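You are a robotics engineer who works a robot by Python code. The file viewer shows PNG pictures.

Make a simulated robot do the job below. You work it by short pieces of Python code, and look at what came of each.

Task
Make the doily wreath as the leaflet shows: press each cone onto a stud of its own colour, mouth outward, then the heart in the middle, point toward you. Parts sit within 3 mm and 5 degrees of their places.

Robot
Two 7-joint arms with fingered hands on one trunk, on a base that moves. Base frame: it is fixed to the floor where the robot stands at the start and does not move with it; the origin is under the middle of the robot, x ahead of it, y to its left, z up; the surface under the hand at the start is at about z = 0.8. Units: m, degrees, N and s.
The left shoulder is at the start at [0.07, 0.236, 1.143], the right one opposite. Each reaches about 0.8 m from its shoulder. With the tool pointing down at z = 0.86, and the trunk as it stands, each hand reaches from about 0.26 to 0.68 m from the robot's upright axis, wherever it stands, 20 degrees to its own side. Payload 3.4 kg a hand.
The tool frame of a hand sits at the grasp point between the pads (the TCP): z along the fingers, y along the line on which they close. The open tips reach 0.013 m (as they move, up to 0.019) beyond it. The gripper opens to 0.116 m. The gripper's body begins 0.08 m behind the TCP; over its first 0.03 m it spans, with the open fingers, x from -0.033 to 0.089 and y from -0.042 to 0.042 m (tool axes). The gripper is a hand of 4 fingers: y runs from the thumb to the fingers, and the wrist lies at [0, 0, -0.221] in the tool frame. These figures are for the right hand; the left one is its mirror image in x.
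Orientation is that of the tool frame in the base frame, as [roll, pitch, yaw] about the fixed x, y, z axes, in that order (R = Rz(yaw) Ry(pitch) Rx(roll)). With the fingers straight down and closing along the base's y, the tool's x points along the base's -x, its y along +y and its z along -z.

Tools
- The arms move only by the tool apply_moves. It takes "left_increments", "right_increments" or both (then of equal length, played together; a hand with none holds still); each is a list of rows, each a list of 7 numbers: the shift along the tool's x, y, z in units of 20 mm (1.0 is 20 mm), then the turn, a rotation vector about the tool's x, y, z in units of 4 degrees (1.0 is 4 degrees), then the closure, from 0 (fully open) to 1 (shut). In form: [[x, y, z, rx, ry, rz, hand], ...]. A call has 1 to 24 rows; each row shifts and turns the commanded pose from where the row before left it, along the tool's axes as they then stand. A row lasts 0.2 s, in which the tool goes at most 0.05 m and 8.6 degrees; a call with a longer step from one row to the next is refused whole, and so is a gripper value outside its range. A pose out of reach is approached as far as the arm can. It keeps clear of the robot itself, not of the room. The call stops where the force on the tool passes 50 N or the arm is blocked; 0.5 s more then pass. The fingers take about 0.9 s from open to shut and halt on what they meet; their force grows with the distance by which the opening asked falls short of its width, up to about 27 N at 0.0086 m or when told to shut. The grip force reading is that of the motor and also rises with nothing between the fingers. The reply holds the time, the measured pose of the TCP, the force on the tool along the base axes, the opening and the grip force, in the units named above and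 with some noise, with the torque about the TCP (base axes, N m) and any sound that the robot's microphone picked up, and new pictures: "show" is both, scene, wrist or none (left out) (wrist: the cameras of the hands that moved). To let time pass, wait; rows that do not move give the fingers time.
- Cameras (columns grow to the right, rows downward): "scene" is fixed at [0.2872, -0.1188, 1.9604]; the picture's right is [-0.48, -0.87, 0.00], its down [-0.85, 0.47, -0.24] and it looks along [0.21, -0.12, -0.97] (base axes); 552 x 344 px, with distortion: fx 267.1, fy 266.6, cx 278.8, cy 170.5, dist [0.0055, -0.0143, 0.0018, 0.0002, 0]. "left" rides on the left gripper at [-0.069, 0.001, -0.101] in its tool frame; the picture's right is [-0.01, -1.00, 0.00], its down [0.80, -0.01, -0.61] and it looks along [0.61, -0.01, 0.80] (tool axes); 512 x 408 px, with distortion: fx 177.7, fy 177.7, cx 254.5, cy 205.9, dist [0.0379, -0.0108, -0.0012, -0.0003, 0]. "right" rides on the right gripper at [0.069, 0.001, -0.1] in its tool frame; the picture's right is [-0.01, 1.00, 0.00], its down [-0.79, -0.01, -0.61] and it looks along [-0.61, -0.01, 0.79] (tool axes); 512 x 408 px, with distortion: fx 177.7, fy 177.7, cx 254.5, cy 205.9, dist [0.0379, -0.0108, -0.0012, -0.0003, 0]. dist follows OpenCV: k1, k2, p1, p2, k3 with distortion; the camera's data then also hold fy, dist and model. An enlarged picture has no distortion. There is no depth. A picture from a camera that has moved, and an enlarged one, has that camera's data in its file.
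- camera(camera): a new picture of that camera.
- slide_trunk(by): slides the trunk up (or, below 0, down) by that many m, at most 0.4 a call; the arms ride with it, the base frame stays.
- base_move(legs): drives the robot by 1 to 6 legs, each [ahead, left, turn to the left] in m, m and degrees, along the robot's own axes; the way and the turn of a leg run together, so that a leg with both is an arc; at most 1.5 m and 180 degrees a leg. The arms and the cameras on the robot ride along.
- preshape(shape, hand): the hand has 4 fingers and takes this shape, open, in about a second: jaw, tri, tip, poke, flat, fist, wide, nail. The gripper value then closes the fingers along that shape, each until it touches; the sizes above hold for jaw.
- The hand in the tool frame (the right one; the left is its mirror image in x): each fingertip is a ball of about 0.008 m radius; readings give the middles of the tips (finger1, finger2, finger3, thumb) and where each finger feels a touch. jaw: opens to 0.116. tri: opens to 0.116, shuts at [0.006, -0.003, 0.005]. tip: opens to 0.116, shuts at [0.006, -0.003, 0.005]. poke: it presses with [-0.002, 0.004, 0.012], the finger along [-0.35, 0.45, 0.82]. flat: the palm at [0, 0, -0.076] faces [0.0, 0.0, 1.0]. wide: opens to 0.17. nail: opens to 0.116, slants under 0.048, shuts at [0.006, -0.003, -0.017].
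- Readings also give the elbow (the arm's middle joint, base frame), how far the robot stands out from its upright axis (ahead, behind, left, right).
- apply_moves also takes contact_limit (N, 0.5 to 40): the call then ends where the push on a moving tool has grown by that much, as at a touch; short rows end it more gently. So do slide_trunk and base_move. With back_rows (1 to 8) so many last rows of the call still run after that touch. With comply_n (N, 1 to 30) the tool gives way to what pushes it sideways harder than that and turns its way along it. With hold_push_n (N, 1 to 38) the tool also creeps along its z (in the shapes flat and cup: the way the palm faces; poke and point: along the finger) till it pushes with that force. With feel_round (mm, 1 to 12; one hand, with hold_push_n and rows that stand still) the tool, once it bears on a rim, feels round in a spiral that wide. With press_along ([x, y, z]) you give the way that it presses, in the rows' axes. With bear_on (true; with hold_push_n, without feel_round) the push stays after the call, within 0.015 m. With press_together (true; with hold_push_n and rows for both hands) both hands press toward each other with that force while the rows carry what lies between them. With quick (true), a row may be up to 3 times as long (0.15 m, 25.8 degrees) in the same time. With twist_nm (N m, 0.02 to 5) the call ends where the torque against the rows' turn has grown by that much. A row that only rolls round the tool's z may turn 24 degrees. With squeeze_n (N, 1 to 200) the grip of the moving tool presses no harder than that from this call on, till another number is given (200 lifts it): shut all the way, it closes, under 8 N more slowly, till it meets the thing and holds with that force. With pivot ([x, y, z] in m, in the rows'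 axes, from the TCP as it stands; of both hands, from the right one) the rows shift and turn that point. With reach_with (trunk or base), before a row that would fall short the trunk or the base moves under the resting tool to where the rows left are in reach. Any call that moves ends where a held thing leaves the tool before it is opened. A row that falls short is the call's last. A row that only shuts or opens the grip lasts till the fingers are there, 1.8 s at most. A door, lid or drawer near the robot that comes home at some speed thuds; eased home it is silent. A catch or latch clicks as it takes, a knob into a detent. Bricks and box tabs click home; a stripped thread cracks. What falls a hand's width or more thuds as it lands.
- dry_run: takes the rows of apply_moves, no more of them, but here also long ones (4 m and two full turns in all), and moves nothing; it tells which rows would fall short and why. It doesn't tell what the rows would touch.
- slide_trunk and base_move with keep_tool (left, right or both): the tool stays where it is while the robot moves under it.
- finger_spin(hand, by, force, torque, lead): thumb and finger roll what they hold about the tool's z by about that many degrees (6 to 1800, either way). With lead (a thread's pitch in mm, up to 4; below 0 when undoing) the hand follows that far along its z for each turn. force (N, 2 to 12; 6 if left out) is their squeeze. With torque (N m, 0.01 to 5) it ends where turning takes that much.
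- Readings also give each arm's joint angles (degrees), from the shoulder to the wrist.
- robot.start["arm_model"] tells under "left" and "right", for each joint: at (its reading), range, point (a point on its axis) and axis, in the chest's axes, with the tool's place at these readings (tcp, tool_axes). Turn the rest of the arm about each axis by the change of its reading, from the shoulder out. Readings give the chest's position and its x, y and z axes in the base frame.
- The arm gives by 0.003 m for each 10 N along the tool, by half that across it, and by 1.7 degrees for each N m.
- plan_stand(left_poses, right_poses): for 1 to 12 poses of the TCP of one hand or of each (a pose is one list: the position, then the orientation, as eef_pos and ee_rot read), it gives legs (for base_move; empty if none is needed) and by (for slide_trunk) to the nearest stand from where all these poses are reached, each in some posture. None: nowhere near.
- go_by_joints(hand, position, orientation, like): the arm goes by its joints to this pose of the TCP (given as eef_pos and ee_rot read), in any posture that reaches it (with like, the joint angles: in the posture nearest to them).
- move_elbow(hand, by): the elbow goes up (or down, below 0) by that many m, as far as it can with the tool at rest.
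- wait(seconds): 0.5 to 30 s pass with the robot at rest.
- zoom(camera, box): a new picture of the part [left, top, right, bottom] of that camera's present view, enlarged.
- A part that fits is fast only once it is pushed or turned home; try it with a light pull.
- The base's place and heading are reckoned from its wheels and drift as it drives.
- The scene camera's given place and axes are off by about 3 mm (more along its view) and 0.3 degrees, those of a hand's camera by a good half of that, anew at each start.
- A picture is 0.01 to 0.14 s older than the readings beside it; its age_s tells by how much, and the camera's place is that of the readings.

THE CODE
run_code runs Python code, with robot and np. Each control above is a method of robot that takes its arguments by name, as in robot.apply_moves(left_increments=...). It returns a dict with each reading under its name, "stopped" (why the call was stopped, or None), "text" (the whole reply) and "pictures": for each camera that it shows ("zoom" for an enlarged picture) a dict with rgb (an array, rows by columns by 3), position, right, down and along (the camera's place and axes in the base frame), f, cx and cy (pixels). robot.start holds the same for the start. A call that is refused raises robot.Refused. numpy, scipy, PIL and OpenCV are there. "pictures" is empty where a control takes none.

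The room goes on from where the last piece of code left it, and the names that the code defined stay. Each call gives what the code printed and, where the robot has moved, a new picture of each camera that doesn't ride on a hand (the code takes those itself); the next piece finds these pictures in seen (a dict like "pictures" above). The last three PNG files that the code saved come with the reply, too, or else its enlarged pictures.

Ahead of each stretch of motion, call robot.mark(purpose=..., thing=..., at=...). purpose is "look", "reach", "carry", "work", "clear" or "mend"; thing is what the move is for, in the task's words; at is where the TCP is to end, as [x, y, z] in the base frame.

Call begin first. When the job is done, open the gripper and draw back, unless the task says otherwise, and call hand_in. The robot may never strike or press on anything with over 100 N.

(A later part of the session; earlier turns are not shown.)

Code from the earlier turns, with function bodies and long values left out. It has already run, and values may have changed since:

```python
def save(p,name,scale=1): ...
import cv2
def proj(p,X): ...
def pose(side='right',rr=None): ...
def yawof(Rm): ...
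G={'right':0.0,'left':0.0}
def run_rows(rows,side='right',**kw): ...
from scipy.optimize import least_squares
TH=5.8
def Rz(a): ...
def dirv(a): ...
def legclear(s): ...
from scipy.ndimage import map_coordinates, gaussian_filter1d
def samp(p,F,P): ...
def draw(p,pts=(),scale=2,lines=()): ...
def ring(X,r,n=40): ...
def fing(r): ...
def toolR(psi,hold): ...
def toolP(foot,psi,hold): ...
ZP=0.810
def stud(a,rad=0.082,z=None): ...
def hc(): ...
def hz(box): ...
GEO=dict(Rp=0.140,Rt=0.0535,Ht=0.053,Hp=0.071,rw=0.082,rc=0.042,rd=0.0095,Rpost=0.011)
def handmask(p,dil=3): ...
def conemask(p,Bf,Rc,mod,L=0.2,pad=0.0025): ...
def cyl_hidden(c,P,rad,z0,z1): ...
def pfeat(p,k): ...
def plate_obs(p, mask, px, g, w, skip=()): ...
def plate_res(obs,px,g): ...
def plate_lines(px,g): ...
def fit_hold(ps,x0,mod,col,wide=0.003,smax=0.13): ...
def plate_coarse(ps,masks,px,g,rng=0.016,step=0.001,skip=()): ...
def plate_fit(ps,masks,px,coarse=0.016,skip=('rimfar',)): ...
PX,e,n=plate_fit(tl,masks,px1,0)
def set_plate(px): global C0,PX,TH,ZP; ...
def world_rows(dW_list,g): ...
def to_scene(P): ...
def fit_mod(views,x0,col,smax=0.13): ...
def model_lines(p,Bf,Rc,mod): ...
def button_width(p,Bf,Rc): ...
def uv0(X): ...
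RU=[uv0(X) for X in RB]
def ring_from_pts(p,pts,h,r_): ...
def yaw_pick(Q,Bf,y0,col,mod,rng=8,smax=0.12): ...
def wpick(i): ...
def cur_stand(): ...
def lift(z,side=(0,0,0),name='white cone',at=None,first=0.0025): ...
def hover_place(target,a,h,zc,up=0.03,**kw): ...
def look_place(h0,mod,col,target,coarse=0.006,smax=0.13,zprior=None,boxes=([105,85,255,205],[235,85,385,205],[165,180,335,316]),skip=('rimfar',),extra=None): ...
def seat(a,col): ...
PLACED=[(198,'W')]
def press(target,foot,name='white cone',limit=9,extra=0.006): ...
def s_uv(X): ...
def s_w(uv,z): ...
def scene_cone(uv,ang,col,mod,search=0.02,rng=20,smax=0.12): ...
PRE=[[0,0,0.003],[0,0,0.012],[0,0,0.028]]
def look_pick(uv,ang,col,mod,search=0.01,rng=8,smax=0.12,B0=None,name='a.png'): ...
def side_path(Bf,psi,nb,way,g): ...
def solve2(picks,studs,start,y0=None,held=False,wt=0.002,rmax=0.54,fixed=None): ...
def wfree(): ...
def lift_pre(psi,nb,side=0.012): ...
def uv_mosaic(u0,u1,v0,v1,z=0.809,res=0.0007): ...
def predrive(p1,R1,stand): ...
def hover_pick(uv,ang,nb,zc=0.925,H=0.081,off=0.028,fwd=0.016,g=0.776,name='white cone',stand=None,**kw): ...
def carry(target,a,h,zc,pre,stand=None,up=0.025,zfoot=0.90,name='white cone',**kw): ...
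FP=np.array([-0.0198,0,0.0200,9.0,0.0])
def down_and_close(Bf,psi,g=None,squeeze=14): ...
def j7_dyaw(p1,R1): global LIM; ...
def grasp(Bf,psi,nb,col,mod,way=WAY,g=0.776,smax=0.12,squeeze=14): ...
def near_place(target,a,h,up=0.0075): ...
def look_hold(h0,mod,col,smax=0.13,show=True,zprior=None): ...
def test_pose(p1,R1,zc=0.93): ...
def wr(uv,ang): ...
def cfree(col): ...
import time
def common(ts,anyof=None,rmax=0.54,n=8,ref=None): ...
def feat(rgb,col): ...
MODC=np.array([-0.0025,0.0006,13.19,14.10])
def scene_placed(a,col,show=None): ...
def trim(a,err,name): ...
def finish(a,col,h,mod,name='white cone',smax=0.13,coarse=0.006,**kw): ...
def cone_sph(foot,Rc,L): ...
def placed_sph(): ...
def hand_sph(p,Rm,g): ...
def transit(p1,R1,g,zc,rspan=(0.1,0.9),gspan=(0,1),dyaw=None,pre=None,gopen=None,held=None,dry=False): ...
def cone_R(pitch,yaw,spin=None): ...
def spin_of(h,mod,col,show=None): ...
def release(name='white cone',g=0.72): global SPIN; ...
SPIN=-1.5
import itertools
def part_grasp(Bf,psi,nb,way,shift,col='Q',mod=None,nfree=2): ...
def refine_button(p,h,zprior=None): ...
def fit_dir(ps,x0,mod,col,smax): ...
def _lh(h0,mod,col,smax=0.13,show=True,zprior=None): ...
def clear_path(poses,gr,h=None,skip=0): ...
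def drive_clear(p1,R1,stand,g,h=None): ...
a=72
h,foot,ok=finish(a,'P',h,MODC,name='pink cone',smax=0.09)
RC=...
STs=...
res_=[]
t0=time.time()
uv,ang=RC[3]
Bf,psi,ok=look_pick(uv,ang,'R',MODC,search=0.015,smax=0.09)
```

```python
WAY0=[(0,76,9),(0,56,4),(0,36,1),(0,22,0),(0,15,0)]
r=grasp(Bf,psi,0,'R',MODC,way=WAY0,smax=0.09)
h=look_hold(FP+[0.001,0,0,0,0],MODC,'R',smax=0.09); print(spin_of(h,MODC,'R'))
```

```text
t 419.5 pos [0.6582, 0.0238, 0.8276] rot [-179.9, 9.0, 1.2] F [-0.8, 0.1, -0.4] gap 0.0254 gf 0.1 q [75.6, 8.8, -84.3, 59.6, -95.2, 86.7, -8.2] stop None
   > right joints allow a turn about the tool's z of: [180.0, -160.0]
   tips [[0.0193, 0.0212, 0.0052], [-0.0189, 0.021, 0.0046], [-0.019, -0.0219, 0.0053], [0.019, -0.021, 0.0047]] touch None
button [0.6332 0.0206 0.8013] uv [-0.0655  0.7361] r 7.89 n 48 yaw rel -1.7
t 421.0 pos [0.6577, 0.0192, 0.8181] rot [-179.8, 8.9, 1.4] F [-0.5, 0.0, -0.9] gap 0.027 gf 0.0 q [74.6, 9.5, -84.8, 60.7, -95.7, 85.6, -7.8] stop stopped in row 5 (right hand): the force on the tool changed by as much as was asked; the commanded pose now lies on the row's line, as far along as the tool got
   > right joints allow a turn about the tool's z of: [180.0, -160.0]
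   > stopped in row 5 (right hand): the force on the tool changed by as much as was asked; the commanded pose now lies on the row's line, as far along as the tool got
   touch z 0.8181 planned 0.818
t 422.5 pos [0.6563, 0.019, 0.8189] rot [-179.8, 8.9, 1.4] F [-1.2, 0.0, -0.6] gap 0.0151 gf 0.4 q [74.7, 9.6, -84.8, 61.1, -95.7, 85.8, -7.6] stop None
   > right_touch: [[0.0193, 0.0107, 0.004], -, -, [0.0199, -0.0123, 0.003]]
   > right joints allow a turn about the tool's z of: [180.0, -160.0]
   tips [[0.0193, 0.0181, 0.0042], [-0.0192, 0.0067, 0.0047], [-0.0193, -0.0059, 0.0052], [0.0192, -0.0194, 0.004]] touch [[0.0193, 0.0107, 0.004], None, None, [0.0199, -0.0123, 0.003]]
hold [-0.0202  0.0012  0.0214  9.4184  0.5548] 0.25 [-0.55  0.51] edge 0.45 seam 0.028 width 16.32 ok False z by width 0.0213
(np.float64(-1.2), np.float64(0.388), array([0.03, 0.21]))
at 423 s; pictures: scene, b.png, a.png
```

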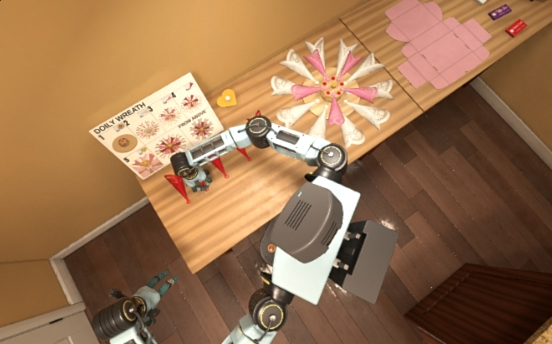

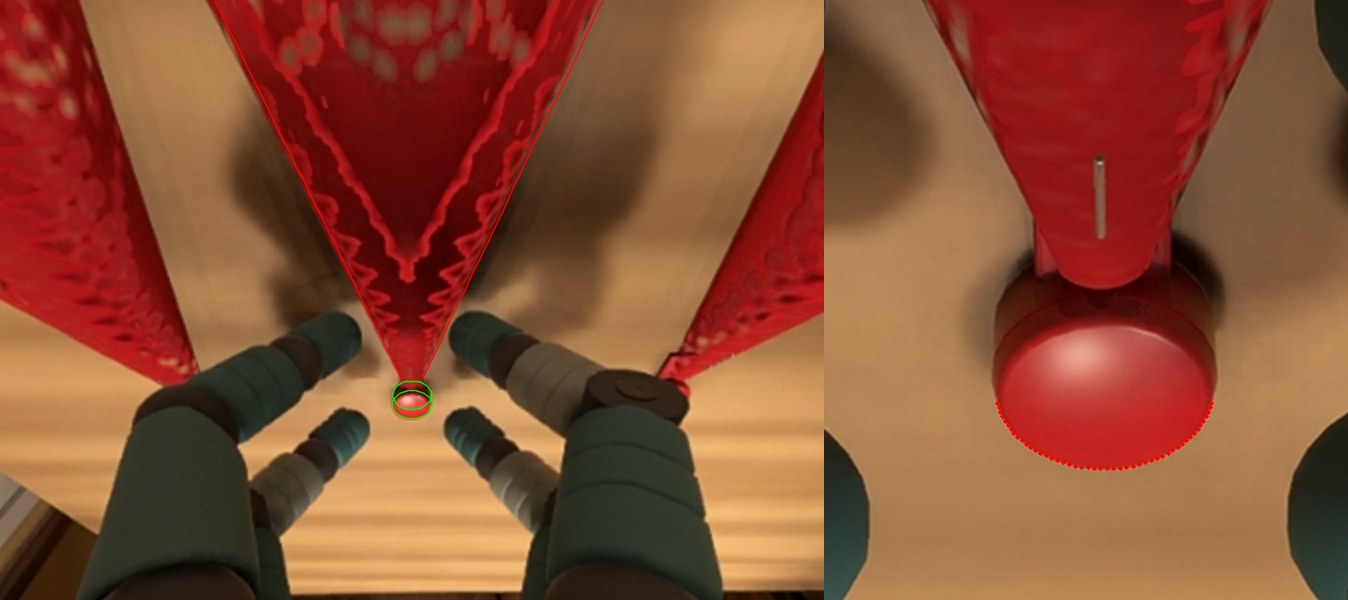

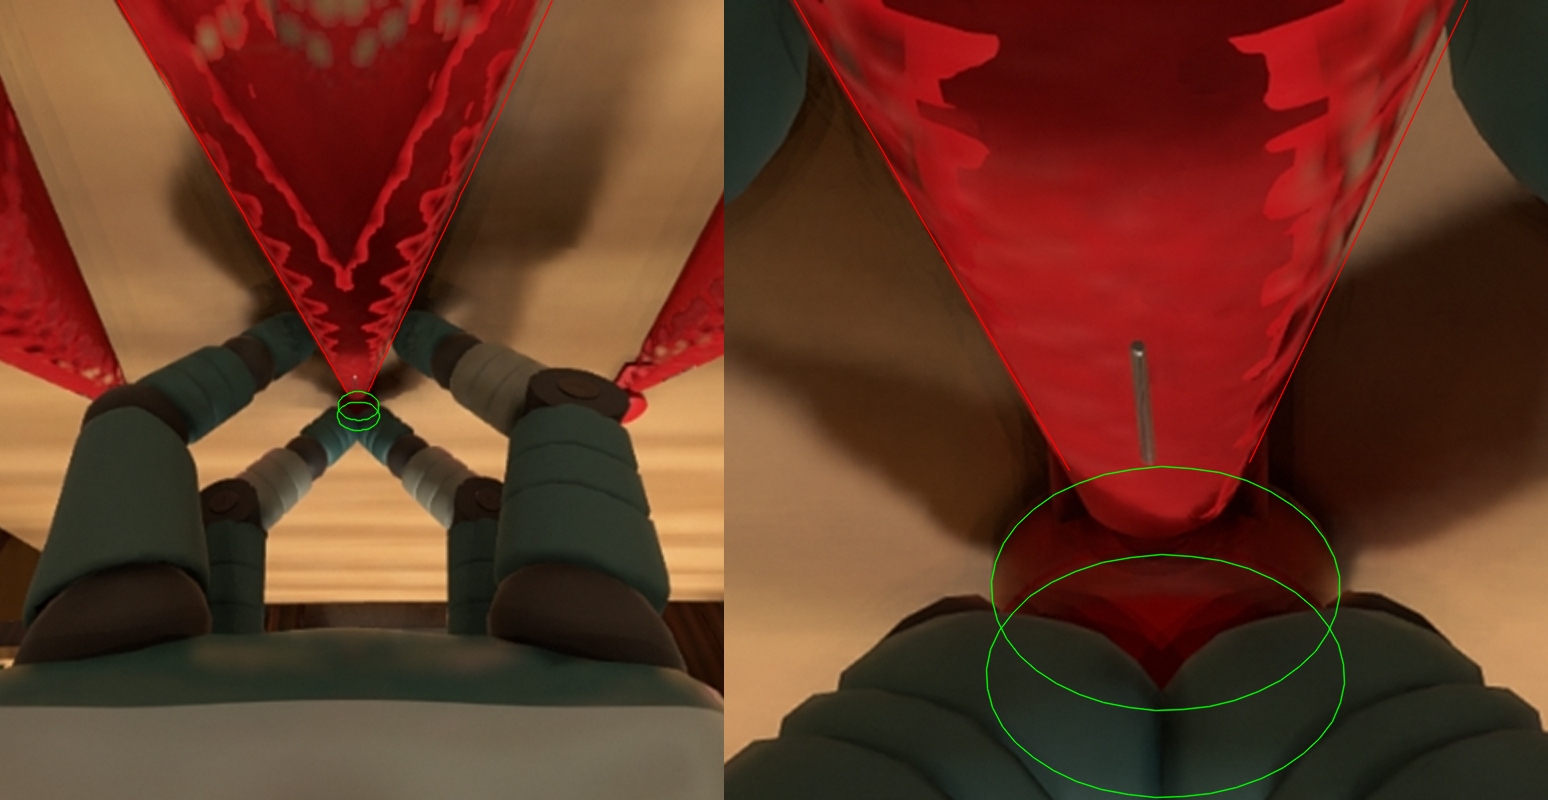

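```python
r=run_rows([[0,0,0,0,0,0,1.0]]*2,squeeze_n=16); fing(r)
h=look_hold(h,MODC,'R',smax=0.09); print(spin_of(h,MODC,'R'))
```

```text
t 423.2 pos [0.6562, 0.019, 0.8191] rot [-179.8, 9.0, 1.1] F [0.1, 0.3, 1.1] gap 0.0144 gf 15.4 q [74.7, 9.6, -84.8, 61.0, -95.6, 85.8, -7.6] stop None
   > right_touch: [[0.0192, 0.0105, 0.0035], -, -, [0.0201, -0.0124, 0.0022]]
   > right joints allow a turn about the tool's z of: [180.0, -160.0]
   tips [[0.0189, 0.0156, 0.0047], [-0.0181, 0.0048, 0.004], [-0.0183, -0.0054, 0.0043], [0.0174, -0.0172, 0.0028]] touch [[0.0192, 0.0105, 0.0035], None, None, [0.0201, -0.0124, 0.0022]]
hold [-0.0193  0.0013  0.0212  9.5649  1.2348] 0.2 [-2.46 -0.01] edge 0.62 seam 0.031 width 16.78 ok True z by width 0.0222
(np.float64(-0.4), np.float64(0.415), array([0.39, 0.27]))
at 423 s; pictures: scene, a.png
```

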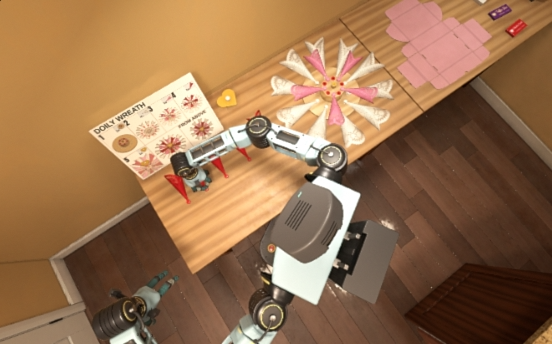

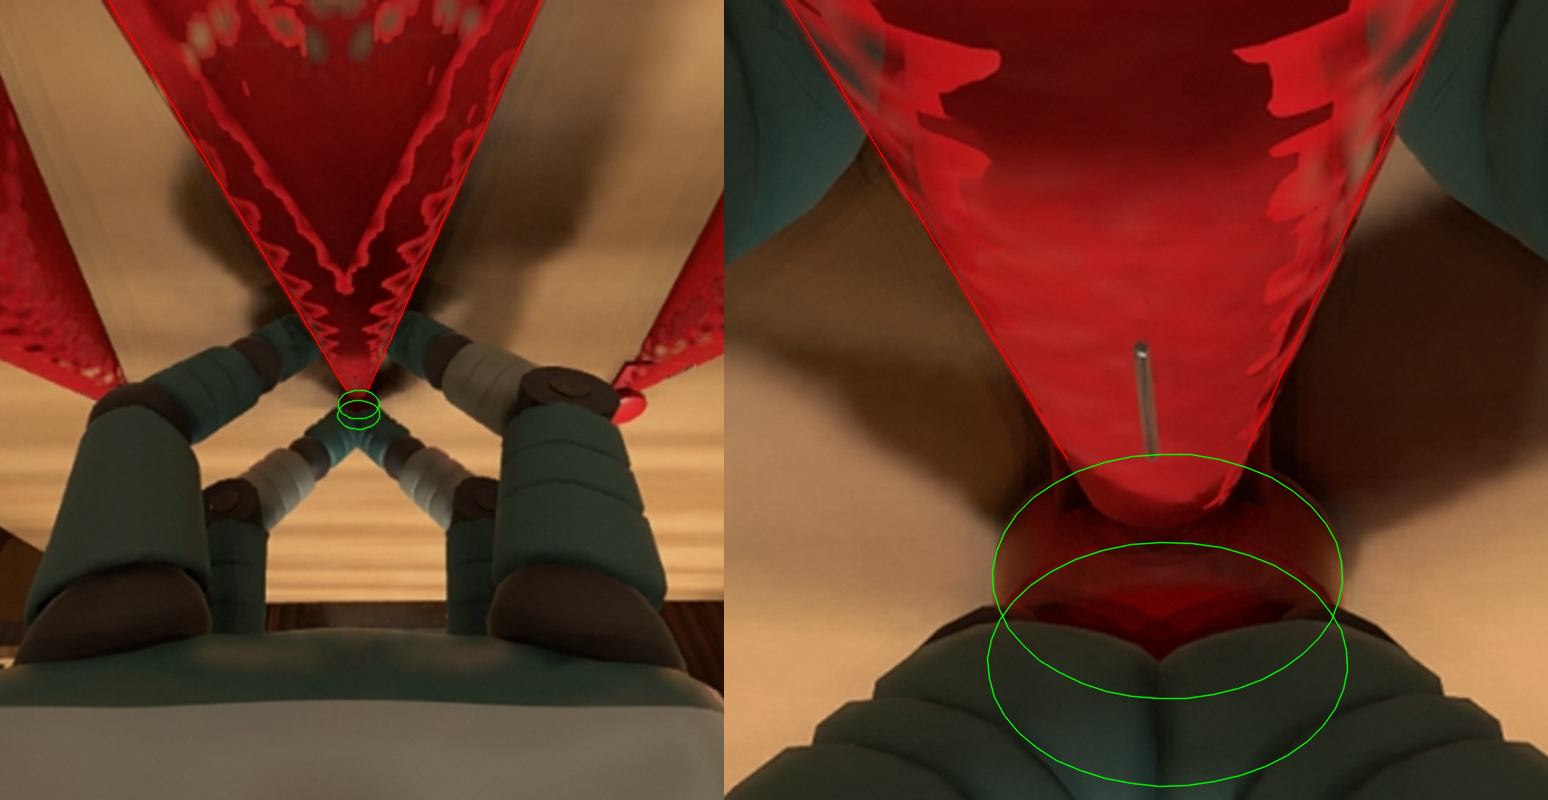

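```python
a=36
print('seated clearance',clear_path([(toolP(seat(a,'R'),a+TH,h),toolR(a+TH,h))],[0.83]),clear_path([(toolP(seat(a,'R'),a+TH,h),toolR(a+TH,h))],[0.77]))
r=carry(seat(a,'R'),a,h,0.97,lift_pre(psi,+1,0.005),up=0.033,name='red cone',held=h,rspan=(0.1,0.8))
h,foot,Rc=look_place(h,MODC,'R',lambda:seat(a,'R'),coarse=0.012,smax=0.09); print(spin_of(h,MODC,'R'))
```

```text
seated clearance [5] [3]
turn 37 [  51.  107.  -66.   80.  -82.   87. -120.] 0.0
clear [43 48 59 74 85 99 99 99 99 99 99 99 99 92 75 69 47 33 28 36 36 26]
22 rows; every row is in reach
t 428.8 pos [0.7928, -0.6668, 0.9173] rot [179.4, 9.6, 37.6] F [0.2, -0.6, -0.1] gap 0.0144 gf 15.7 q [75.1, 104.8, -80.4, 80.0, -90.5, 93.9, -119.3] stop None
   > right_touch: [[0.0202, 0.0098, 0.0031], -, -, [0.02, -0.0117, 0.0037]]
   > right joints allow a turn about the tool's z of: [290.0, -50.0]
   tips [[0.0188, 0.015, 0.0038], [-0.0181, 0.0048, 0.004], [-0.0183, -0.0054, 0.0043], [0.0174, -0.0172, 0.0028]] touch [[0.0202, 0.0098, 0.0031], None, None, [0.02, -0.0117, 0.0037]]
hold [-0.0176  0.0007  0.0212 11.2782  0.6662] 0.12 [0.75 0.28] edge 0.75 seam 0.025 width 16.85 ok True z by width 0.0221
plate [ 0.7357 -0.7123  0.8101  2.7666] 0.048 23 moved [ 0.2 -0.9 -0.7]
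foot - stud (along, left, up) mm [10.14 -0.75 36.23] cone yaw rel plate 35.6 pitch 1.7 roll -0.5
(np.float64(-0.1), np.float64(0.49), array([-0.09,  0.18]))
at 429 s; pictures: scene, a.png
```

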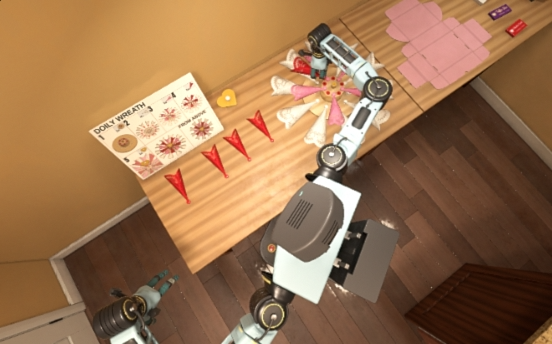

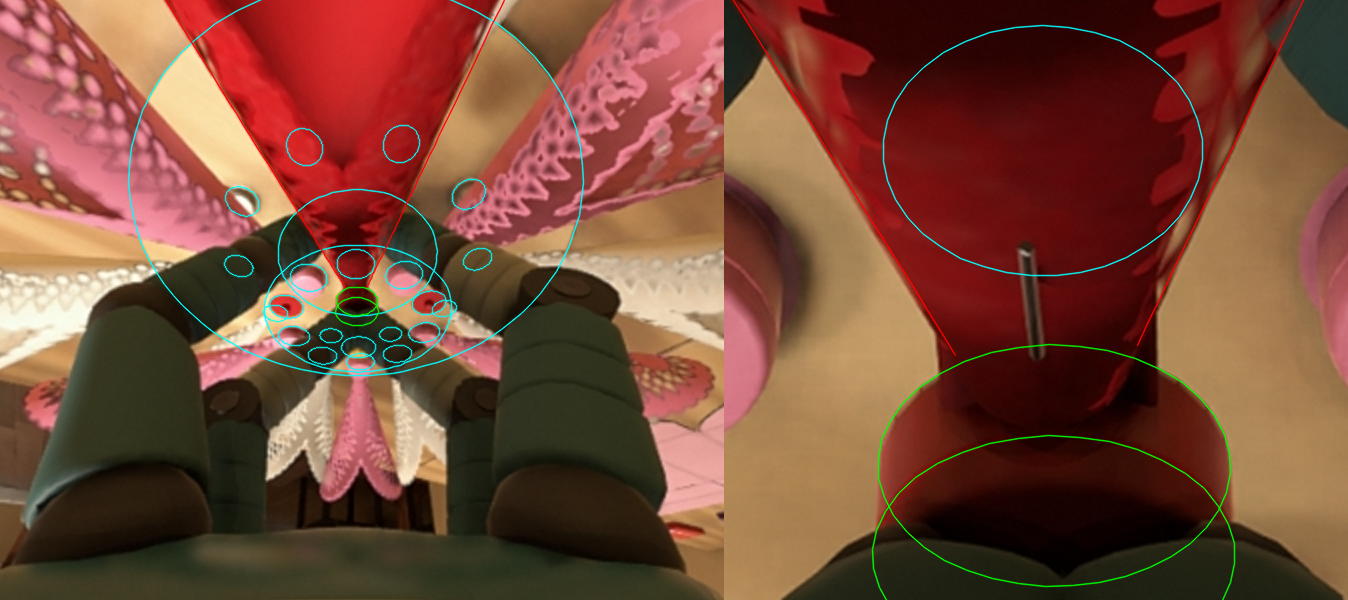

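```python
def tier_feats(c):
    """circle arcs in plate axes; c = camera in plate axes"""
    out=[]; Ht=GEO['Ht']
    def arc(cen,rad,k,a0,span,n,excl=None):
        an=a0+np.linspace(-span,span,n)
        if excl is not None: an=an[np.abs((an-excl[0]+180)%360-180)>excl[1]]
        E=np.stack([np.cos(np.radians(an)),np.sin(np.radians(an)),0*an],1); P=cen+rad*E
        ok=~cyl_hidden(c,P,GEO['Rpost']+0.0015,Ht,GEO['Hp']+0.006) if k!='Y' else np.ones(len(P),bool)
        if ok.sum()>2: out.append((cen,rad,k,P[ok],E[ok]))
    for k in range(10):
        a_=36*k; col='P' if k%2==0 else 'R'; cen=0.042*dirv(a_)+[0,0,Ht]; d=cen-c; away=np.degrees(np.arctan2(d[1],d[0])); fk_='Q' if col=='P' else 'R'
        if (a_,col) in PLACED:
            arc(cen+[0,0,0.0076],0.008,fk_,away,75,18,(a_,50)); arc(cen,0.0094,fk_,away+180,85,18,(a_,55))
        else: arc(cen,0.0094,fk_,away,180,28,(away,25))
    arc(np.array([0,0,GEO['Hp']]),0.0094,'Y',0,180,28)
    d=-c; away=np.degrees(np.arctan2(d[1],d[0])); arc(np.array([0,0,Ht]),GEO['Rt'],'T',away+180,80,70)
    return out
def bodymask(p,foot,Rc,mod,L=0.15,pad=0.002):
    s0,h0,al,be=mod; ax=np.array([np.cos(np.radians(be)),0,np.sin(np.radians(be))]); e1=np.array([0,1,0.]); e2=np.cross(ax,e1)
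    an=np.linspace(0,2*np.pi,24); m=np.zeros(p['rgb'].shape[:2],np.uint8); q={k:v for k,v in p.items() if k!='dist'}
    cs=lambda s:np.array([s0,0,h0])+ax*(s-s0)+((s-s0)*np.tan(np.radians(al))+pad)*(np.outer(np.cos(an),e1)+np.outer(np.sin(an),e2))
    sl=np.linspace(0.012,L,9)
    for a_,b_ in zip(sl[:-1],sl[1:]):
        W=foot+np.vstack([cs(a_),cs(b_)])@Rc.T
        if ((W-p['position'])@p['along']).min()<0.01: continue
        cv2.fillConvexPoly(m,cv2.convexHull(np.clip(proj(q,W),-3000,3000).astype(np.int32)),1)
    return m>0
def fingmask(p,dil=3):
    f=cv2.GaussianBlur(p['rgb'].astype(float),(0,0),0.7); mx=f.max(2)
    m=(((f[...,0]-f[...,1])/(f[...,0]+1)<0.2)&((f[...,0]-f[...,2])/(f[...,0]+1)<0.42)&(mx<150))|(mx<55)
    m=cv2.morphologyEx(m.astype(np.uint8),cv2.MORPH_OPEN,np.ones((5,5),np.uint8))
    return cv2.dilate(m,np.ones((2*dil+1,2*dil+1),np.uint8))>0
def tier_fit(ps,masks,px,coarse):
    px=np.array(px,float); z0,t0=px[2],px[3]; FFs=[]
    for p,m in zip(ps,masks):
        FF={k:cv2.GaussianBlur(feat(p['rgb'],k),(0,0),0.8) for k in 'QRY'}; FF['T']=pfeat(p,'T'); FF['Q']=FF['Q']*1.5
        for F in FF.values(): F[m]=np.nan; F[[0,-1],:]=np.nan; F[:,[0,-1]]=np.nan
        FFs.append(FF)
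    fs=lambda p,px:tier_feats(Rz(-px[3])@(p['position']-px[:3]))
    if coarse:
        gg=np.arange(-coarse,coarse+1e-9,0.0007); O=np.stack(np.meshgrid(gg,gg,[0.],indexing='ij'),-1).reshape(-1,1,3); sc=np.zeros(len(O)); Rp_=Rz(px[3])
        for p,FF in zip(ps,FFs):
            for cen,rad,k,P,E in fs(p,px):
                if k=='T': continue
                Pw=px[:3]+P@Rp_.T; Ew=E@Rp_.T; sc+=np.clip(np.nan_to_num(samp(p,FF[k],O+Pw-0.001*Ew)-samp(p,FF[k],O+Pw+0.001*Ew)),-0.25,0.25).sum(1)
        px[:3]+=O[sc.argmax(),0]
    for it in range(4):
        w=0.0016 if it<2 else 0.0008; ds=np.linspace(-w,w,33); ob=[]; Rp_=Rz(px[3])
        for p,FF in zip(ps,FFs):
            for cen,rad,k,P,E in fs(p,px):
                Pw=px[:3]+P@Rp_.T; Ew=E@Rp_.T; V=samp(p,FF[k],Pw[:,None,:]+ds[None,:,None]*Ew[:,None,:]); ok=np.isfinite(V).all(1)
                if ok.sum()<3: continue
                V=V[ok]; kk=(-gaussian_filter1d(V,1.5,axis=1,order=1)).argmax(1); good=(kk>1)&(kk<31)&(V[:,:6].mean(1)-V[:,-6:].mean(1)>0.07)
                if good.sum()>=3: ob.append((cen,rad,p['position'],(Pw[ok]+ds[kk][:,None]*Ew[ok])[good]))
        def f(x):
            out=[]
            for cen,rad,o_,Qw in ob:
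                c=x[:3]+Rz(x[3])@cen; d=Qw-o_; X=o_+d*((c[2]-o_[2])/d[:,2])[:,None]; out.append((np.hypot(*(X-c)[:,:2].T)-rad)*1000)
            return np.concatenate(out+[[(x[2]-z0)*150,(x[3]-t0)*0.6]])
        s=least_squares(f,px,loss='cauchy',f_scale=0.15,x_scale=[.001]*3+[1]); px=s.x
    return px,np.median(np.abs(s.fun)),len(s.fun),ob
def look_tier(h0,mod,col,target,coarse=0.006,smax=0.09,zprior=None,box=None,**kw):
    p0,R0=pose(); h=look_hold(h0,mod,col,smax,False,zprior); Q=hc(); foot=p0+R0@h[:3]; Rc=R0@cone_R(*h[3:])
    u,v=proj(Q,stud(0,0,ZP+GEO['Ht']+0.005))[0]; p=hz([u-72,v-62,u+72,v+53]); m=fingmask(p)|conemask(p,foot,Rc,mod,0.15,0.0012)
    for (aa,cc) in PLACED:
        if cc!='W' and np.cos(np.radians(aa+TH-yawof(Rc)))>-0.2: m|=bodymask(p,seat(aa,cc),Rz(aa+TH),MODC)
    px,e2,n,ob=tier_fit([p],[m],PX,coarse); print('plate',px,round(e2,3),n,'moved',np.round((px-PX)[:3]*1000,1)); set_plate(px)
    tg=target(); d=Rz(-yawof(Rc))@(foot-tg)*1000
    print('foot - stud (along, left, up) mm',np.round(d,2),'cone yaw rel plate',round((yawof(Rc)-TH)%360,1),'pitch',round(np.degrees(np.arcsin(Rc[2,0])),1),'roll',round(np.degrees(np.arcsin(Rc[2,1])),1))
    ls=[(px[:3]+P@Rz(px[3]).T,(0,255,255)) for cen,rad,k,P,E in tier_feats(Rz(-px[3])@(p['position']-px[:3]))]
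    save(draw(p,pts=[(o[3],(255,255,0)) for o in ob]+[(l[0][::2],(0,120,255)) for l in ls],lines=model_lines(p,foot,Rc,mod)+[(ring(tg,0.0094),(0,255,255))]),'a.png')
    return h,foot,Rc
h,foot,Rc=look_tier(h,MODC,'R',lambda:seat(a,'R'),coarse=0.006)
```

```text
hold [-0.0177  0.0007  0.0211 11.3198  0.6424] 0.12 [1.14 0.31] edge 0.95 seam 0.006 width 16.78 ok True z by width 0.0217
plate [ 0.7357 -0.7123  0.8102  2.7725] 0.059 129 moved [ 0.  -0.   0.1]
foot - stud (along, left, up) mm [10.01 -0.72 36.35] cone yaw rel plate 35.6 pitch 1.7 roll -0.5
at 429 s; pictures: a.png
```

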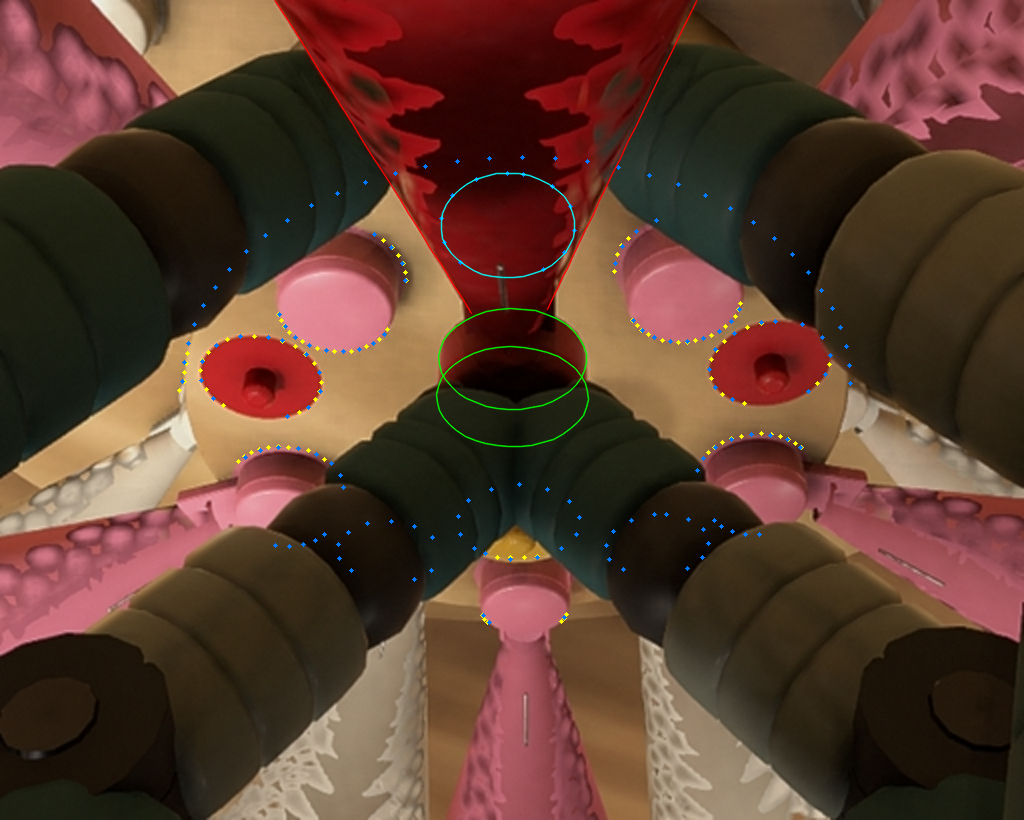

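```python
look_place0=look_place; look_place=look_tier
h,foot,ok=finish(a,'R',h,MODC,name='red cone',smax=0.09)
```

```text
t 430.1 pos [0.7831, -0.6725, 0.8908] rot [180.0, 11.4, 38.1] F [-0.3, -0.3, -0.6] gap 0.0144 gf 16.0 q [72.9, 104.8, -83.9, 80.3, -89.6, 90.1, -119.5] stop None
   > right_touch: [[0.02, 0.0096, 0.0029], -, -, [0.0202, -0.0119, 0.0027]]
   > right joints allow a turn about the tool's z of: [290.0, -50.0]
hold [-0.0177  0.0007  0.021  10.3692  0.8544] 0.06 [-0.7  0. ] edge 1.04 seam 0.017 width 16.82 ok True z by width 0.0215
plate [ 0.7351 -0.713   0.8108  2.8633] 0.097 151 moved [-0.6 -0.7  0.6]
foot - stud (along, left, up) mm [-0.67  0.99  9.94] cone yaw rel plate 36.1 pitch -1.0 roll 0.2
t 431.2 pos [0.7837, -0.6727, 0.8852] rot [179.9, 10.4, 38.2] F [-0.3, 0.4, 0.1] gap 0.0144 gf 15.7 q [72.8, 105.4, -84.4, 80.7, -89.0, 88.8, -119.6] stop None
   > right_touch: [[0.0198, 0.0098, 0.003], -, -, [0.02, -0.012, 0.0025]]
   > right joints allow a turn about the tool's z of: [290.0, -50.0]
hold [-0.0179  0.0006  0.021  10.3094  0.8687] 0.1 [-0.58 -0.02] edge 0.93 seam 0.012 width 16.80 ok True z by width 0.0215
plate [ 0.7357 -0.7135  0.808   2.8839] 0.095 146 moved [ 0.7 -0.5 -2.8]
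foot - stud (along, left, up) mm [-0.42  1.19  6.78] cone yaw rel plate 36.2 pitch -0.1 roll 0.1
t 433.9 pos [0.7855, -0.6725, 0.8803] rot [180.0, 10.7, 38.1] F [-2.3, 2.2, 4.3] gap 0.0145 gf 15.7 q [72.0, 104.4, -85.0, 79.3, -88.7, 87.7, -120.0] stop stopped in row 11 (right hand): the force on the tool changed by as much as was asked; the commanded pose now lies on the row's line, as far along as the tool got
   > right_touch: [[0.0203, 0.0102, 0.0029], -, -, [0.0203, -0.0118, 0.0029]]
   > right joints allow a turn about the tool's z of: [290.0, -50.0]
   > heard: snap
   > stopped in row 11 (right hand): the force on the tool changed by as much as was asked; the commanded pose now lies on the row's line, as far along as the tool got
   tips [[0.0188, 0.015, 0.0038], [-0.0181, 0.0048, 0.004], [-0.0183, -0.0054, 0.0043], [0.0174, -0.0172, 0.0028]] touch [[0.0203, 0.0102, 0.0029], None, None, [0.0203, -0.0118, 0.0029]]
SNAP True
hold [-0.0167  0.0004  0.0214 10.2721  0.5905] 0.11 [-2.28  0.02] edge 0.78 seam -0.005 width 16.75 ok True z by width 0.0227
plate [ 0.7361 -0.7123  0.8099  2.8948] 0.1 133 moved [0.4 1.2 1.9]
foot - stud (along, left, up) mm [ 1.   -0.15 -0.49] cone yaw rel plate 35.8 pitch -0.4 roll 0.1
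at 434 s; pictures: scene, a.png
```

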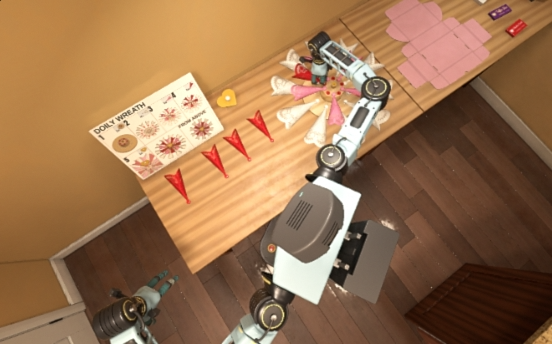

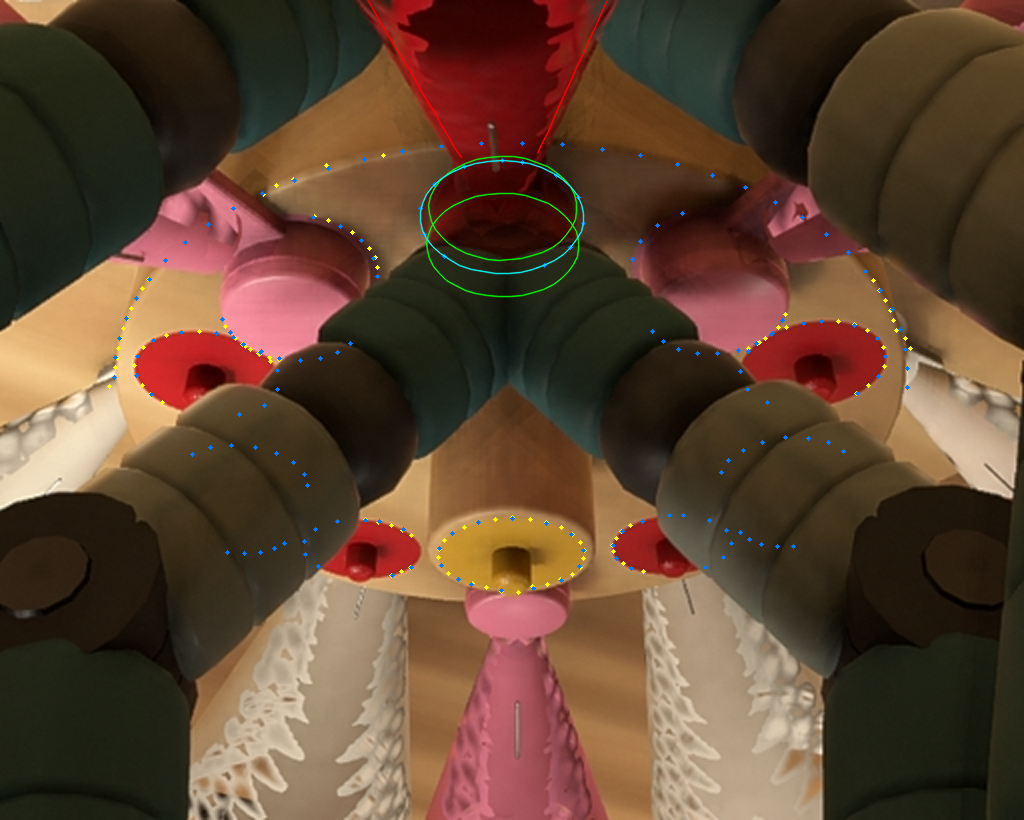

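```python
def release_t(name,g=0.795):
    global SPIN; SPIN=0.
    robot.mark(purpose='clear',thing=name,at=[float(v) for v in pose()[0]+[0,0,0.05]])
    r=run_rows(world_rows([[0,0,0.001],[0,0,0.0015]],g)); fing(r)
    t=np.array(r['right_fingertips'])
    if t[0,1]-t[3,1]<0.036 or r['right_grip_force']>1.5: raise RuntimeError('not free')
    return r
PRE2=[[0,0,0.004],[0,0,0.015],[0,0,0.034],[0,0,0.056]]
uv,ang=scene_cone(RC[2][0],RC[2][1],'R',MODC,search=0.005,rng=8,smax=0.1)
r=release_t('red cone')
r=hover_pick(uv,ang,0,H=0.08,off=0.0,fwd=0.012,g=0.76,pre=PRE2,zc=0.965,name='red cone',gspan=(0.4,0.5))
Bf,psi,ok=look_pick(uv,ang,'R',MODC,search=0.015,smax=0.09); print(ok)
```

```text
scene: uv [-0.0644  0.6329] ang -1.2 score 0.31
t 434.9 pos [0.7855, -0.6716, 0.8811] rot [179.8, 10.3, 38.3] F [-0.5, 0.1, 0.3] gap 0.0218 gf 0.0 q [72.1, 104.7, -84.7, 79.7, -88.7, 87.9, -120.0] stop None
   > right joints allow a turn about the tool's z of: [290.0, -50.0]
   tips [[0.0189, 0.0193, 0.0042], [-0.0188, 0.0108, 0.0052], [-0.0188, -0.0112, 0.0048], [0.0178, -0.0216, 0.0052]] touch None
turn -37 [ 79.  33. -80.  94. -90.  94.   2.] 0.0
clear [ 1  4 16 34 41 32 23 25 41 64 68 83 99 99 99 99 99 99 99 99]
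20 rows; every row is in reach
t 440.2 pos [0.6543, -0.0835, 0.898] rot [-179.9, 9.1, 1.7] F [0.5, 0.3, 0.0] gap 0.027 gf 0.1 q [77.3, 33.9, -77.6, 94.5, -91.1, 95.7, 1.2] stop None
   > right joints allow a turn about the tool's z of: [170.0, -170.0]
button [ 0.6387 -0.0838  0.8013] uv [-0.0656  0.6326] r 8.03 n 48 yaw rel -1.0
True
at 440 s; pictures: scene, b.png, a.png
```

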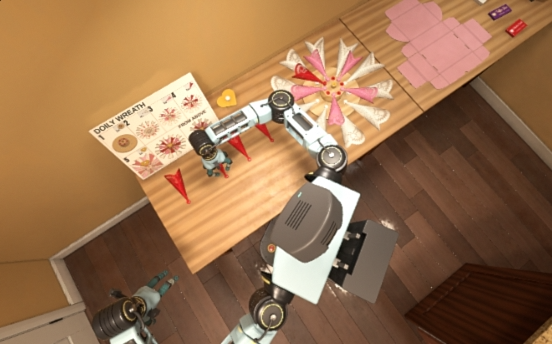

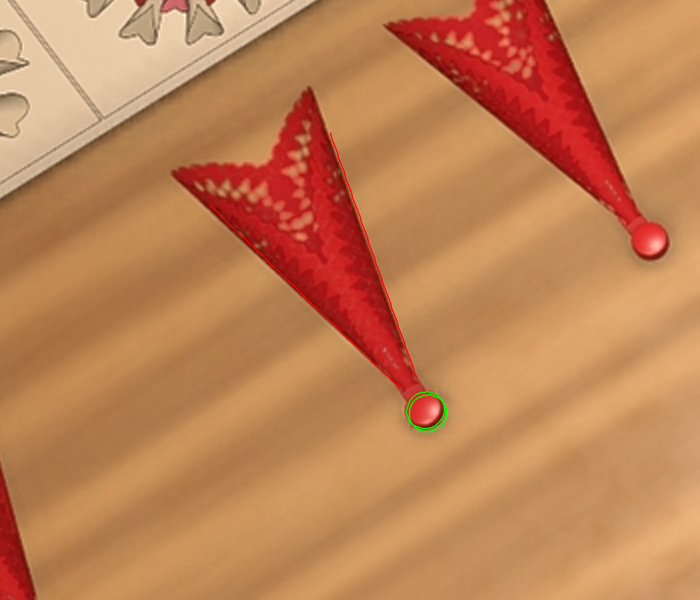

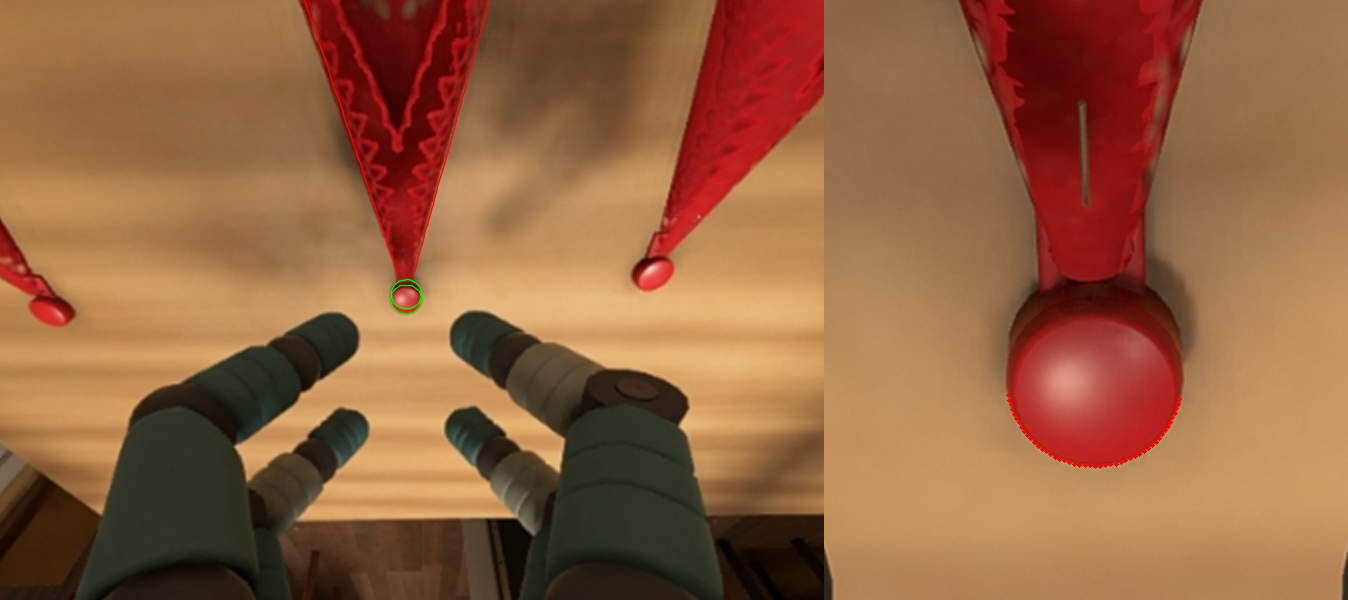

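```python
def pinch(Bf,psi):
    r=grasp(Bf,psi,0,'R',MODC,way=WAY0,g=G['right'],smax=0.09)
    if r['right_grip_force']<4: r=run_rows([[0,0,0,0,0,0,1.0]]*2,squeeze_n=16); fing(r)
    t=r.get('right_touch')
    if r['right_grip_force']<4 or t is None or t[0] is None or t[3] is None: raise RuntimeError('no hold')
    h=look_hold(FP+[0.001,0,0,0,0],MODC,'R',smax=0.09); print(spin_of(h,MODC,'R')); return h
h=pinch(Bf,psi)
a=324
r=carry(seat(a,'R'),a,h,0.97,lift_pre(psi,0),up=0.033,name='red cone',held=h,rspan=(0.1,0.8))
h,foot,Rc=look_place(h,MODC,'R',lambda:seat(a,'R'),coarse=0.012,smax=0.09); print(spin_of(h,MODC,'R'))
```

```text
t 441.7 pos [0.6583, -0.0833, 0.8219] rot [179.7, 8.8, 1.6] F [0.4, -0.3, 0.8] gap 0.027 gf 0.0 q [71.0, 32.6, -82.0, 90.4, -97.3, 88.2, -2.0] stop None
   > right joints allow a turn about the tool's z of: [170.0, -170.0]
   tips [[0.019, 0.0221, 0.0054], [-0.0183, 0.0221, 0.0045], [-0.0187, -0.0219, 0.005], [0.018, -0.0223, 0.0046]] touch None
button [ 0.6385 -0.0841  0.8013] uv [-0.0658  0.6323] r 7.89 n 48 yaw rel -0.5
t 443.3 pos [0.6601, -0.0841, 0.8173] rot [-179.9, 9.0, 2.5] F [0.1, 0.1, 1.1] gap 0.0276 gf 0.1 q [70.5, 32.6, -82.1, 89.6, -97.5, 87.5, -3.7] stop stopped in row 5 (right hand): the force on the tool changed by as much as was asked; the commanded pose now lies on the row's line, as far along as the tool got
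   > right_touch: [-, -, -, [0.024, -0.0239, 0.0147]]
   > right joints allow a turn about the tool's z of: [190.0, -160.0]
   > stopped in row 5 (right hand): the force on the tool changed by as much as was asked; the commanded pose now lies on the row's line, as far along as the tool got
   touch z 0.8173 planned 0.818
t 444.9 pos [0.6608, -0.0835, 0.8182] rot [-179.9, 9.1, 2.5] F [-1.3, 0.2, 3.0] gap 0.0117 gf 13.7 q [70.5, 32.8, -82.0, 89.8, -97.3, 87.6, -3.8] stop None
   > right_touch: [[0.0206, 0.0141, 0.003], [-0.0204, 0.0077, 0.0123], [-0.0193, -0.0061, 0.0127], [0.0191, -0.0086, 0.0039]]
   > right joints allow a turn about the tool's z of: [190.0, -160.0]
   tips [[0.0186, 0.0191, 0.0038], [-0.0189, 0.0078, 0.0051], [-0.0198, -0.0063, 0.0041], [0.0177, -0.0155, 0.0042]] touch [[0.0206, 0.0141, 0.003], [-0.0204, 0.0077, 0.0123], [-0.0193, -0.0061, 0.0127], [0.0191, -0.0086, 0.0039]]
hold [-0.019   0.0012  0.0211 10.2539 -2.8783] 0.21 [-2.4  -0.04] edge 0.61 seam 0.024 width 16.98 ok True z by width 0.0211
(np.float64(-1.2), np.float64(0.525), array([0.54, 0.21]))
turn -33 [ 52.  96. -63.  41. -77.  95. -81.] 0.0
clear [45 50 61 75 86 99 99 99 99 99 99 89 76 66 48 42 43 48 39 45 35 24]
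22 rows; every row is in reach
t 450.1 pos [0.7966, -0.7512, 0.9104] rot [-179.4, 10.5, -29.9] F [-0.1, -1.0, 0.3] gap 0.0115 gf 6.1 q [68.1, 94.5, -74.7, 40.1, -81.7, 97.2, -81.4] stop None
   > right_touch: [[0.0196, 0.0131, 0.0021], -, -, [0.0187, -0.0093, 0.0041]]
   > right joints allow a turn about the tool's z of: [250.0, -90.0]
   tips [[0.0195, 0.0177, 0.0042], [-0.0193, 0.0053, 0.0031], [-0.0191, -0.0049, 0.0031], [0.0177, -0.0155, 0.0042]] touch [[0.0196, 0.0131, 0.0021], None, None, [0.0187, -0.0093, 0.0041]]
hold [-0.0167  0.0014  0.0203 12.2904 -1.9667] 0.12 [0.95 0.01] edge 1.02 seam 0.085 width 16.85 ok True z by width 0.0212
plate [ 0.7336 -0.7135  0.8092  2.843 ] 0.093 139 moved [-2.5 -1.3 -0.6]
foot - stud (along, left, up) mm [11.33  0.39 31.23] cone yaw rel plate 325.2 pitch 1.8 roll 0.2
(np.float64(-0.2), np.float64(0.481), array([-0.01, -0.18]))
at 450 s; pictures: scene, b.png, a.png
```

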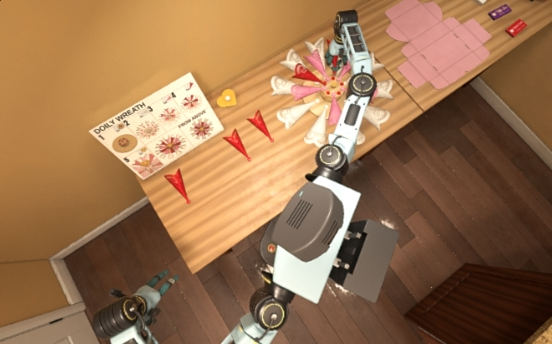

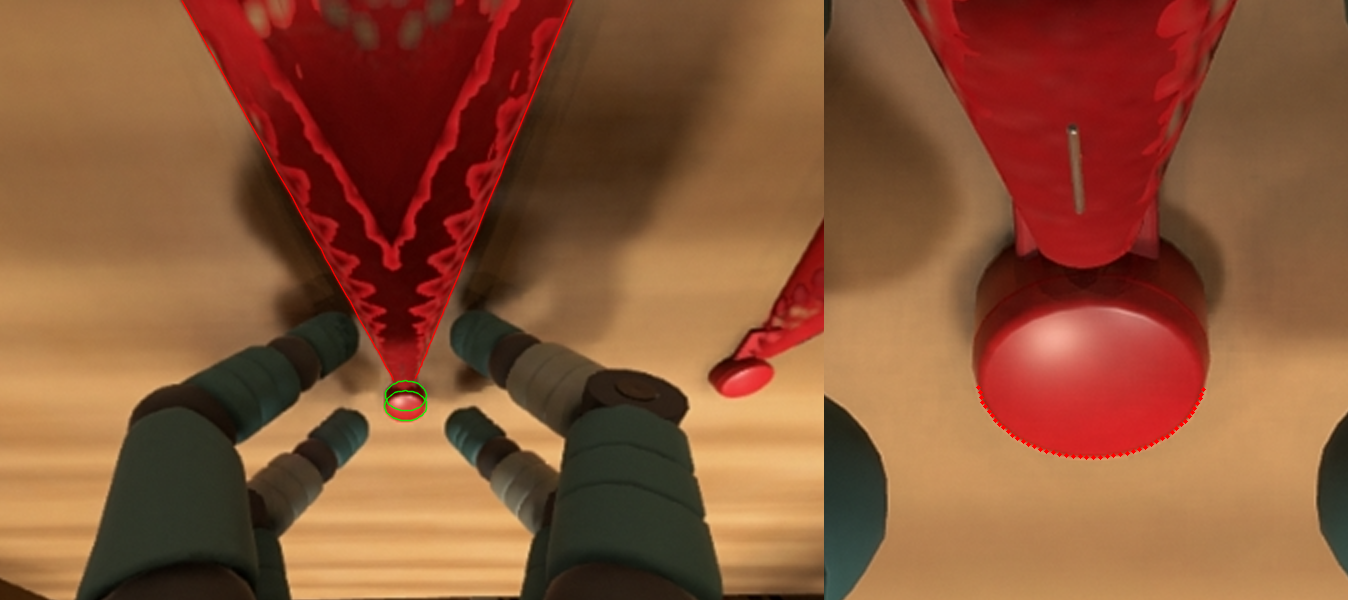

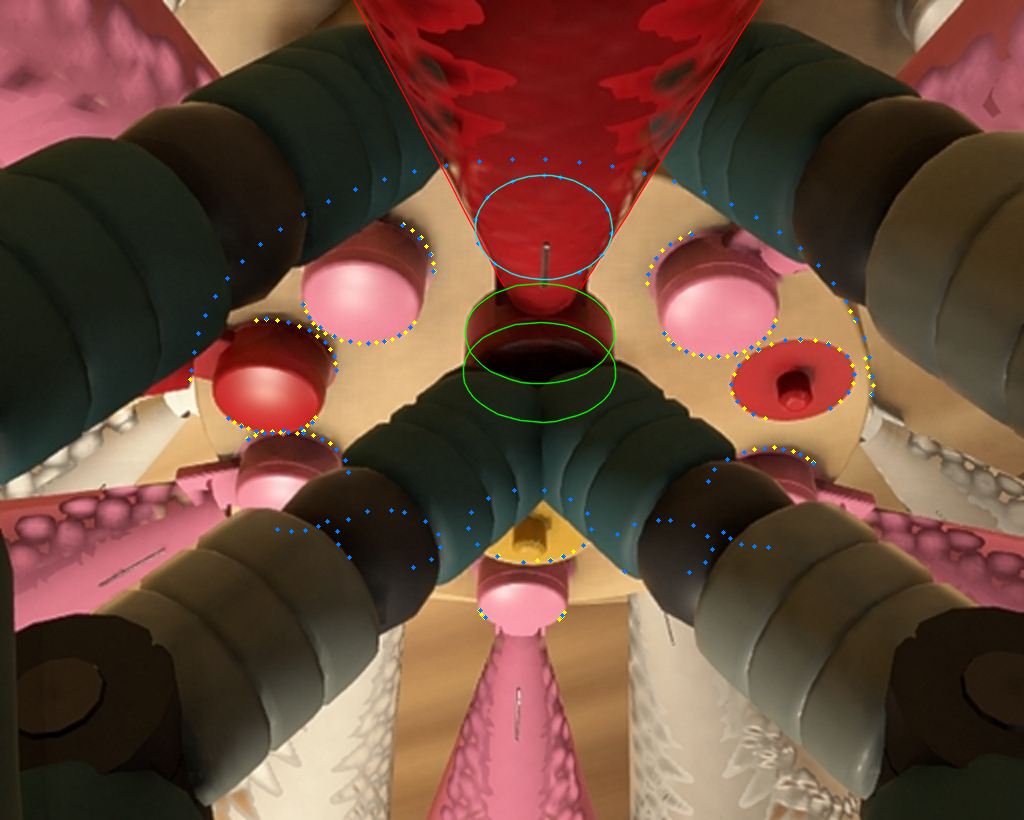

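```python
h,foot,ok=finish(a,'R',h,MODC,name='red cone',smax=0.09)
```

```text
t 451.9 pos [0.7854, -0.7417, 0.89] rot [-179.7, 12.0, -31.3] F [1.0, 0.5, -0.3] gap 0.0109 gf 6.1 q [65.5, 97.3, -80.3, 46.0, -74.6, 93.2, -77.8] stop None
   > right_touch: [[0.0205, 0.0127, 0.0033], -, -, [0.02, -0.0092, 0.0044]]
   > right joints allow a turn about the tool's z of: [250.0, -90.0]
hold [-0.0161  0.0016  0.0205 11.7198 -1.2289] 0.1 [-0.8  -0.04] edge 1.05 seam 0.064 width 16.70 ok True z by width 0.0217
plate [ 0.7342 -0.7127  0.8105  2.7208] 0.055 136 moved [0.6 0.8 1.3]
foot - stud (along, left, up) mm [-3.24  1.72  9.76] cone yaw rel plate 324.7 pitch -0.3 roll 0.0
t 452.7 pos [0.7849, -0.7475, 0.8856] rot [-179.6, 11.8, -32.1] F [0.0, 0.1, -0.3] gap 0.0109 gf 6.4 q [65.1, 97.0, -80.8, 44.7, -74.0, 92.6, -78.0] stop None
   > right_touch: [[0.0205, 0.0129, 0.003], -, -, [0.02, -0.0088, 0.004]]
   > right joints allow a turn about the tool's z of: [250.0, -90.0]
hold [-0.0163  0.0016  0.0204 11.6299 -1.2411] 0.11 [-0.73  0.  ] edge 0.78 seam 0.034 width 16.68 ok True z by width 0.0215
plate [ 0.7336 -0.7146  0.8092  2.8298] 0.056 148 moved [-0.6 -1.8 -1.3]
foot - stud (along, left, up) mm [-1.11 -1.35  6.73] cone yaw rel plate 323.8 pitch -0.2 roll 0.1
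t 455.2 pos [0.7865, -0.7467, 0.8791] rot [-179.8, 11.8, -32.1] F [-1.1, -1.2, 2.2] gap 0.012 gf 14.1 q [64.3, 95.5, -81.2, 42.9, -73.3, 91.9, -78.7] stop stopped in row 10 (right hand): the force on the tool changed by as much as was asked; the commanded pose now lies on the row's line, as far along as the tool got
   > right_touch: [[0.0207, 0.0131, 0.0029], -, -, [0.019, -0.0092, 0.003]]
   > right joints allow a turn about the tool's z of: [250.0, -90.0]
   > heard: snap
   > stopped in row 10 (right hand): the force on the tool changed by as much as was asked; the commanded pose now lies on the row's line, as far along as the tool got
   tips [[0.0195, 0.0177, 0.0042], [-0.0194, 0.006, 0.0033], [-0.0191, -0.0049, 0.0031], [0.018, -0.0141, 0.004]] touch [[0.0207, 0.0131, 0.0029], None, None, [0.019, -0.0092, 0.003]]
SNAP True
hold [-0.0162  0.0019  0.0199 11.0884 -1.2377] 0.11 [-1.37  0.25] edge 0.74 seam 0.064 width 16.38 ok False z by width 0.0198
plate [ 0.733  -0.7144  0.8091  2.8494] 0.1 121 moved [-0.6  0.2 -0.1]
foot - stud (along, left, up) mm [ 0.56 -0.06  0.82] cone yaw rel plate 323.8 pitch -0.7 roll -0.1
at 455 s; pictures: scene, a.png
```

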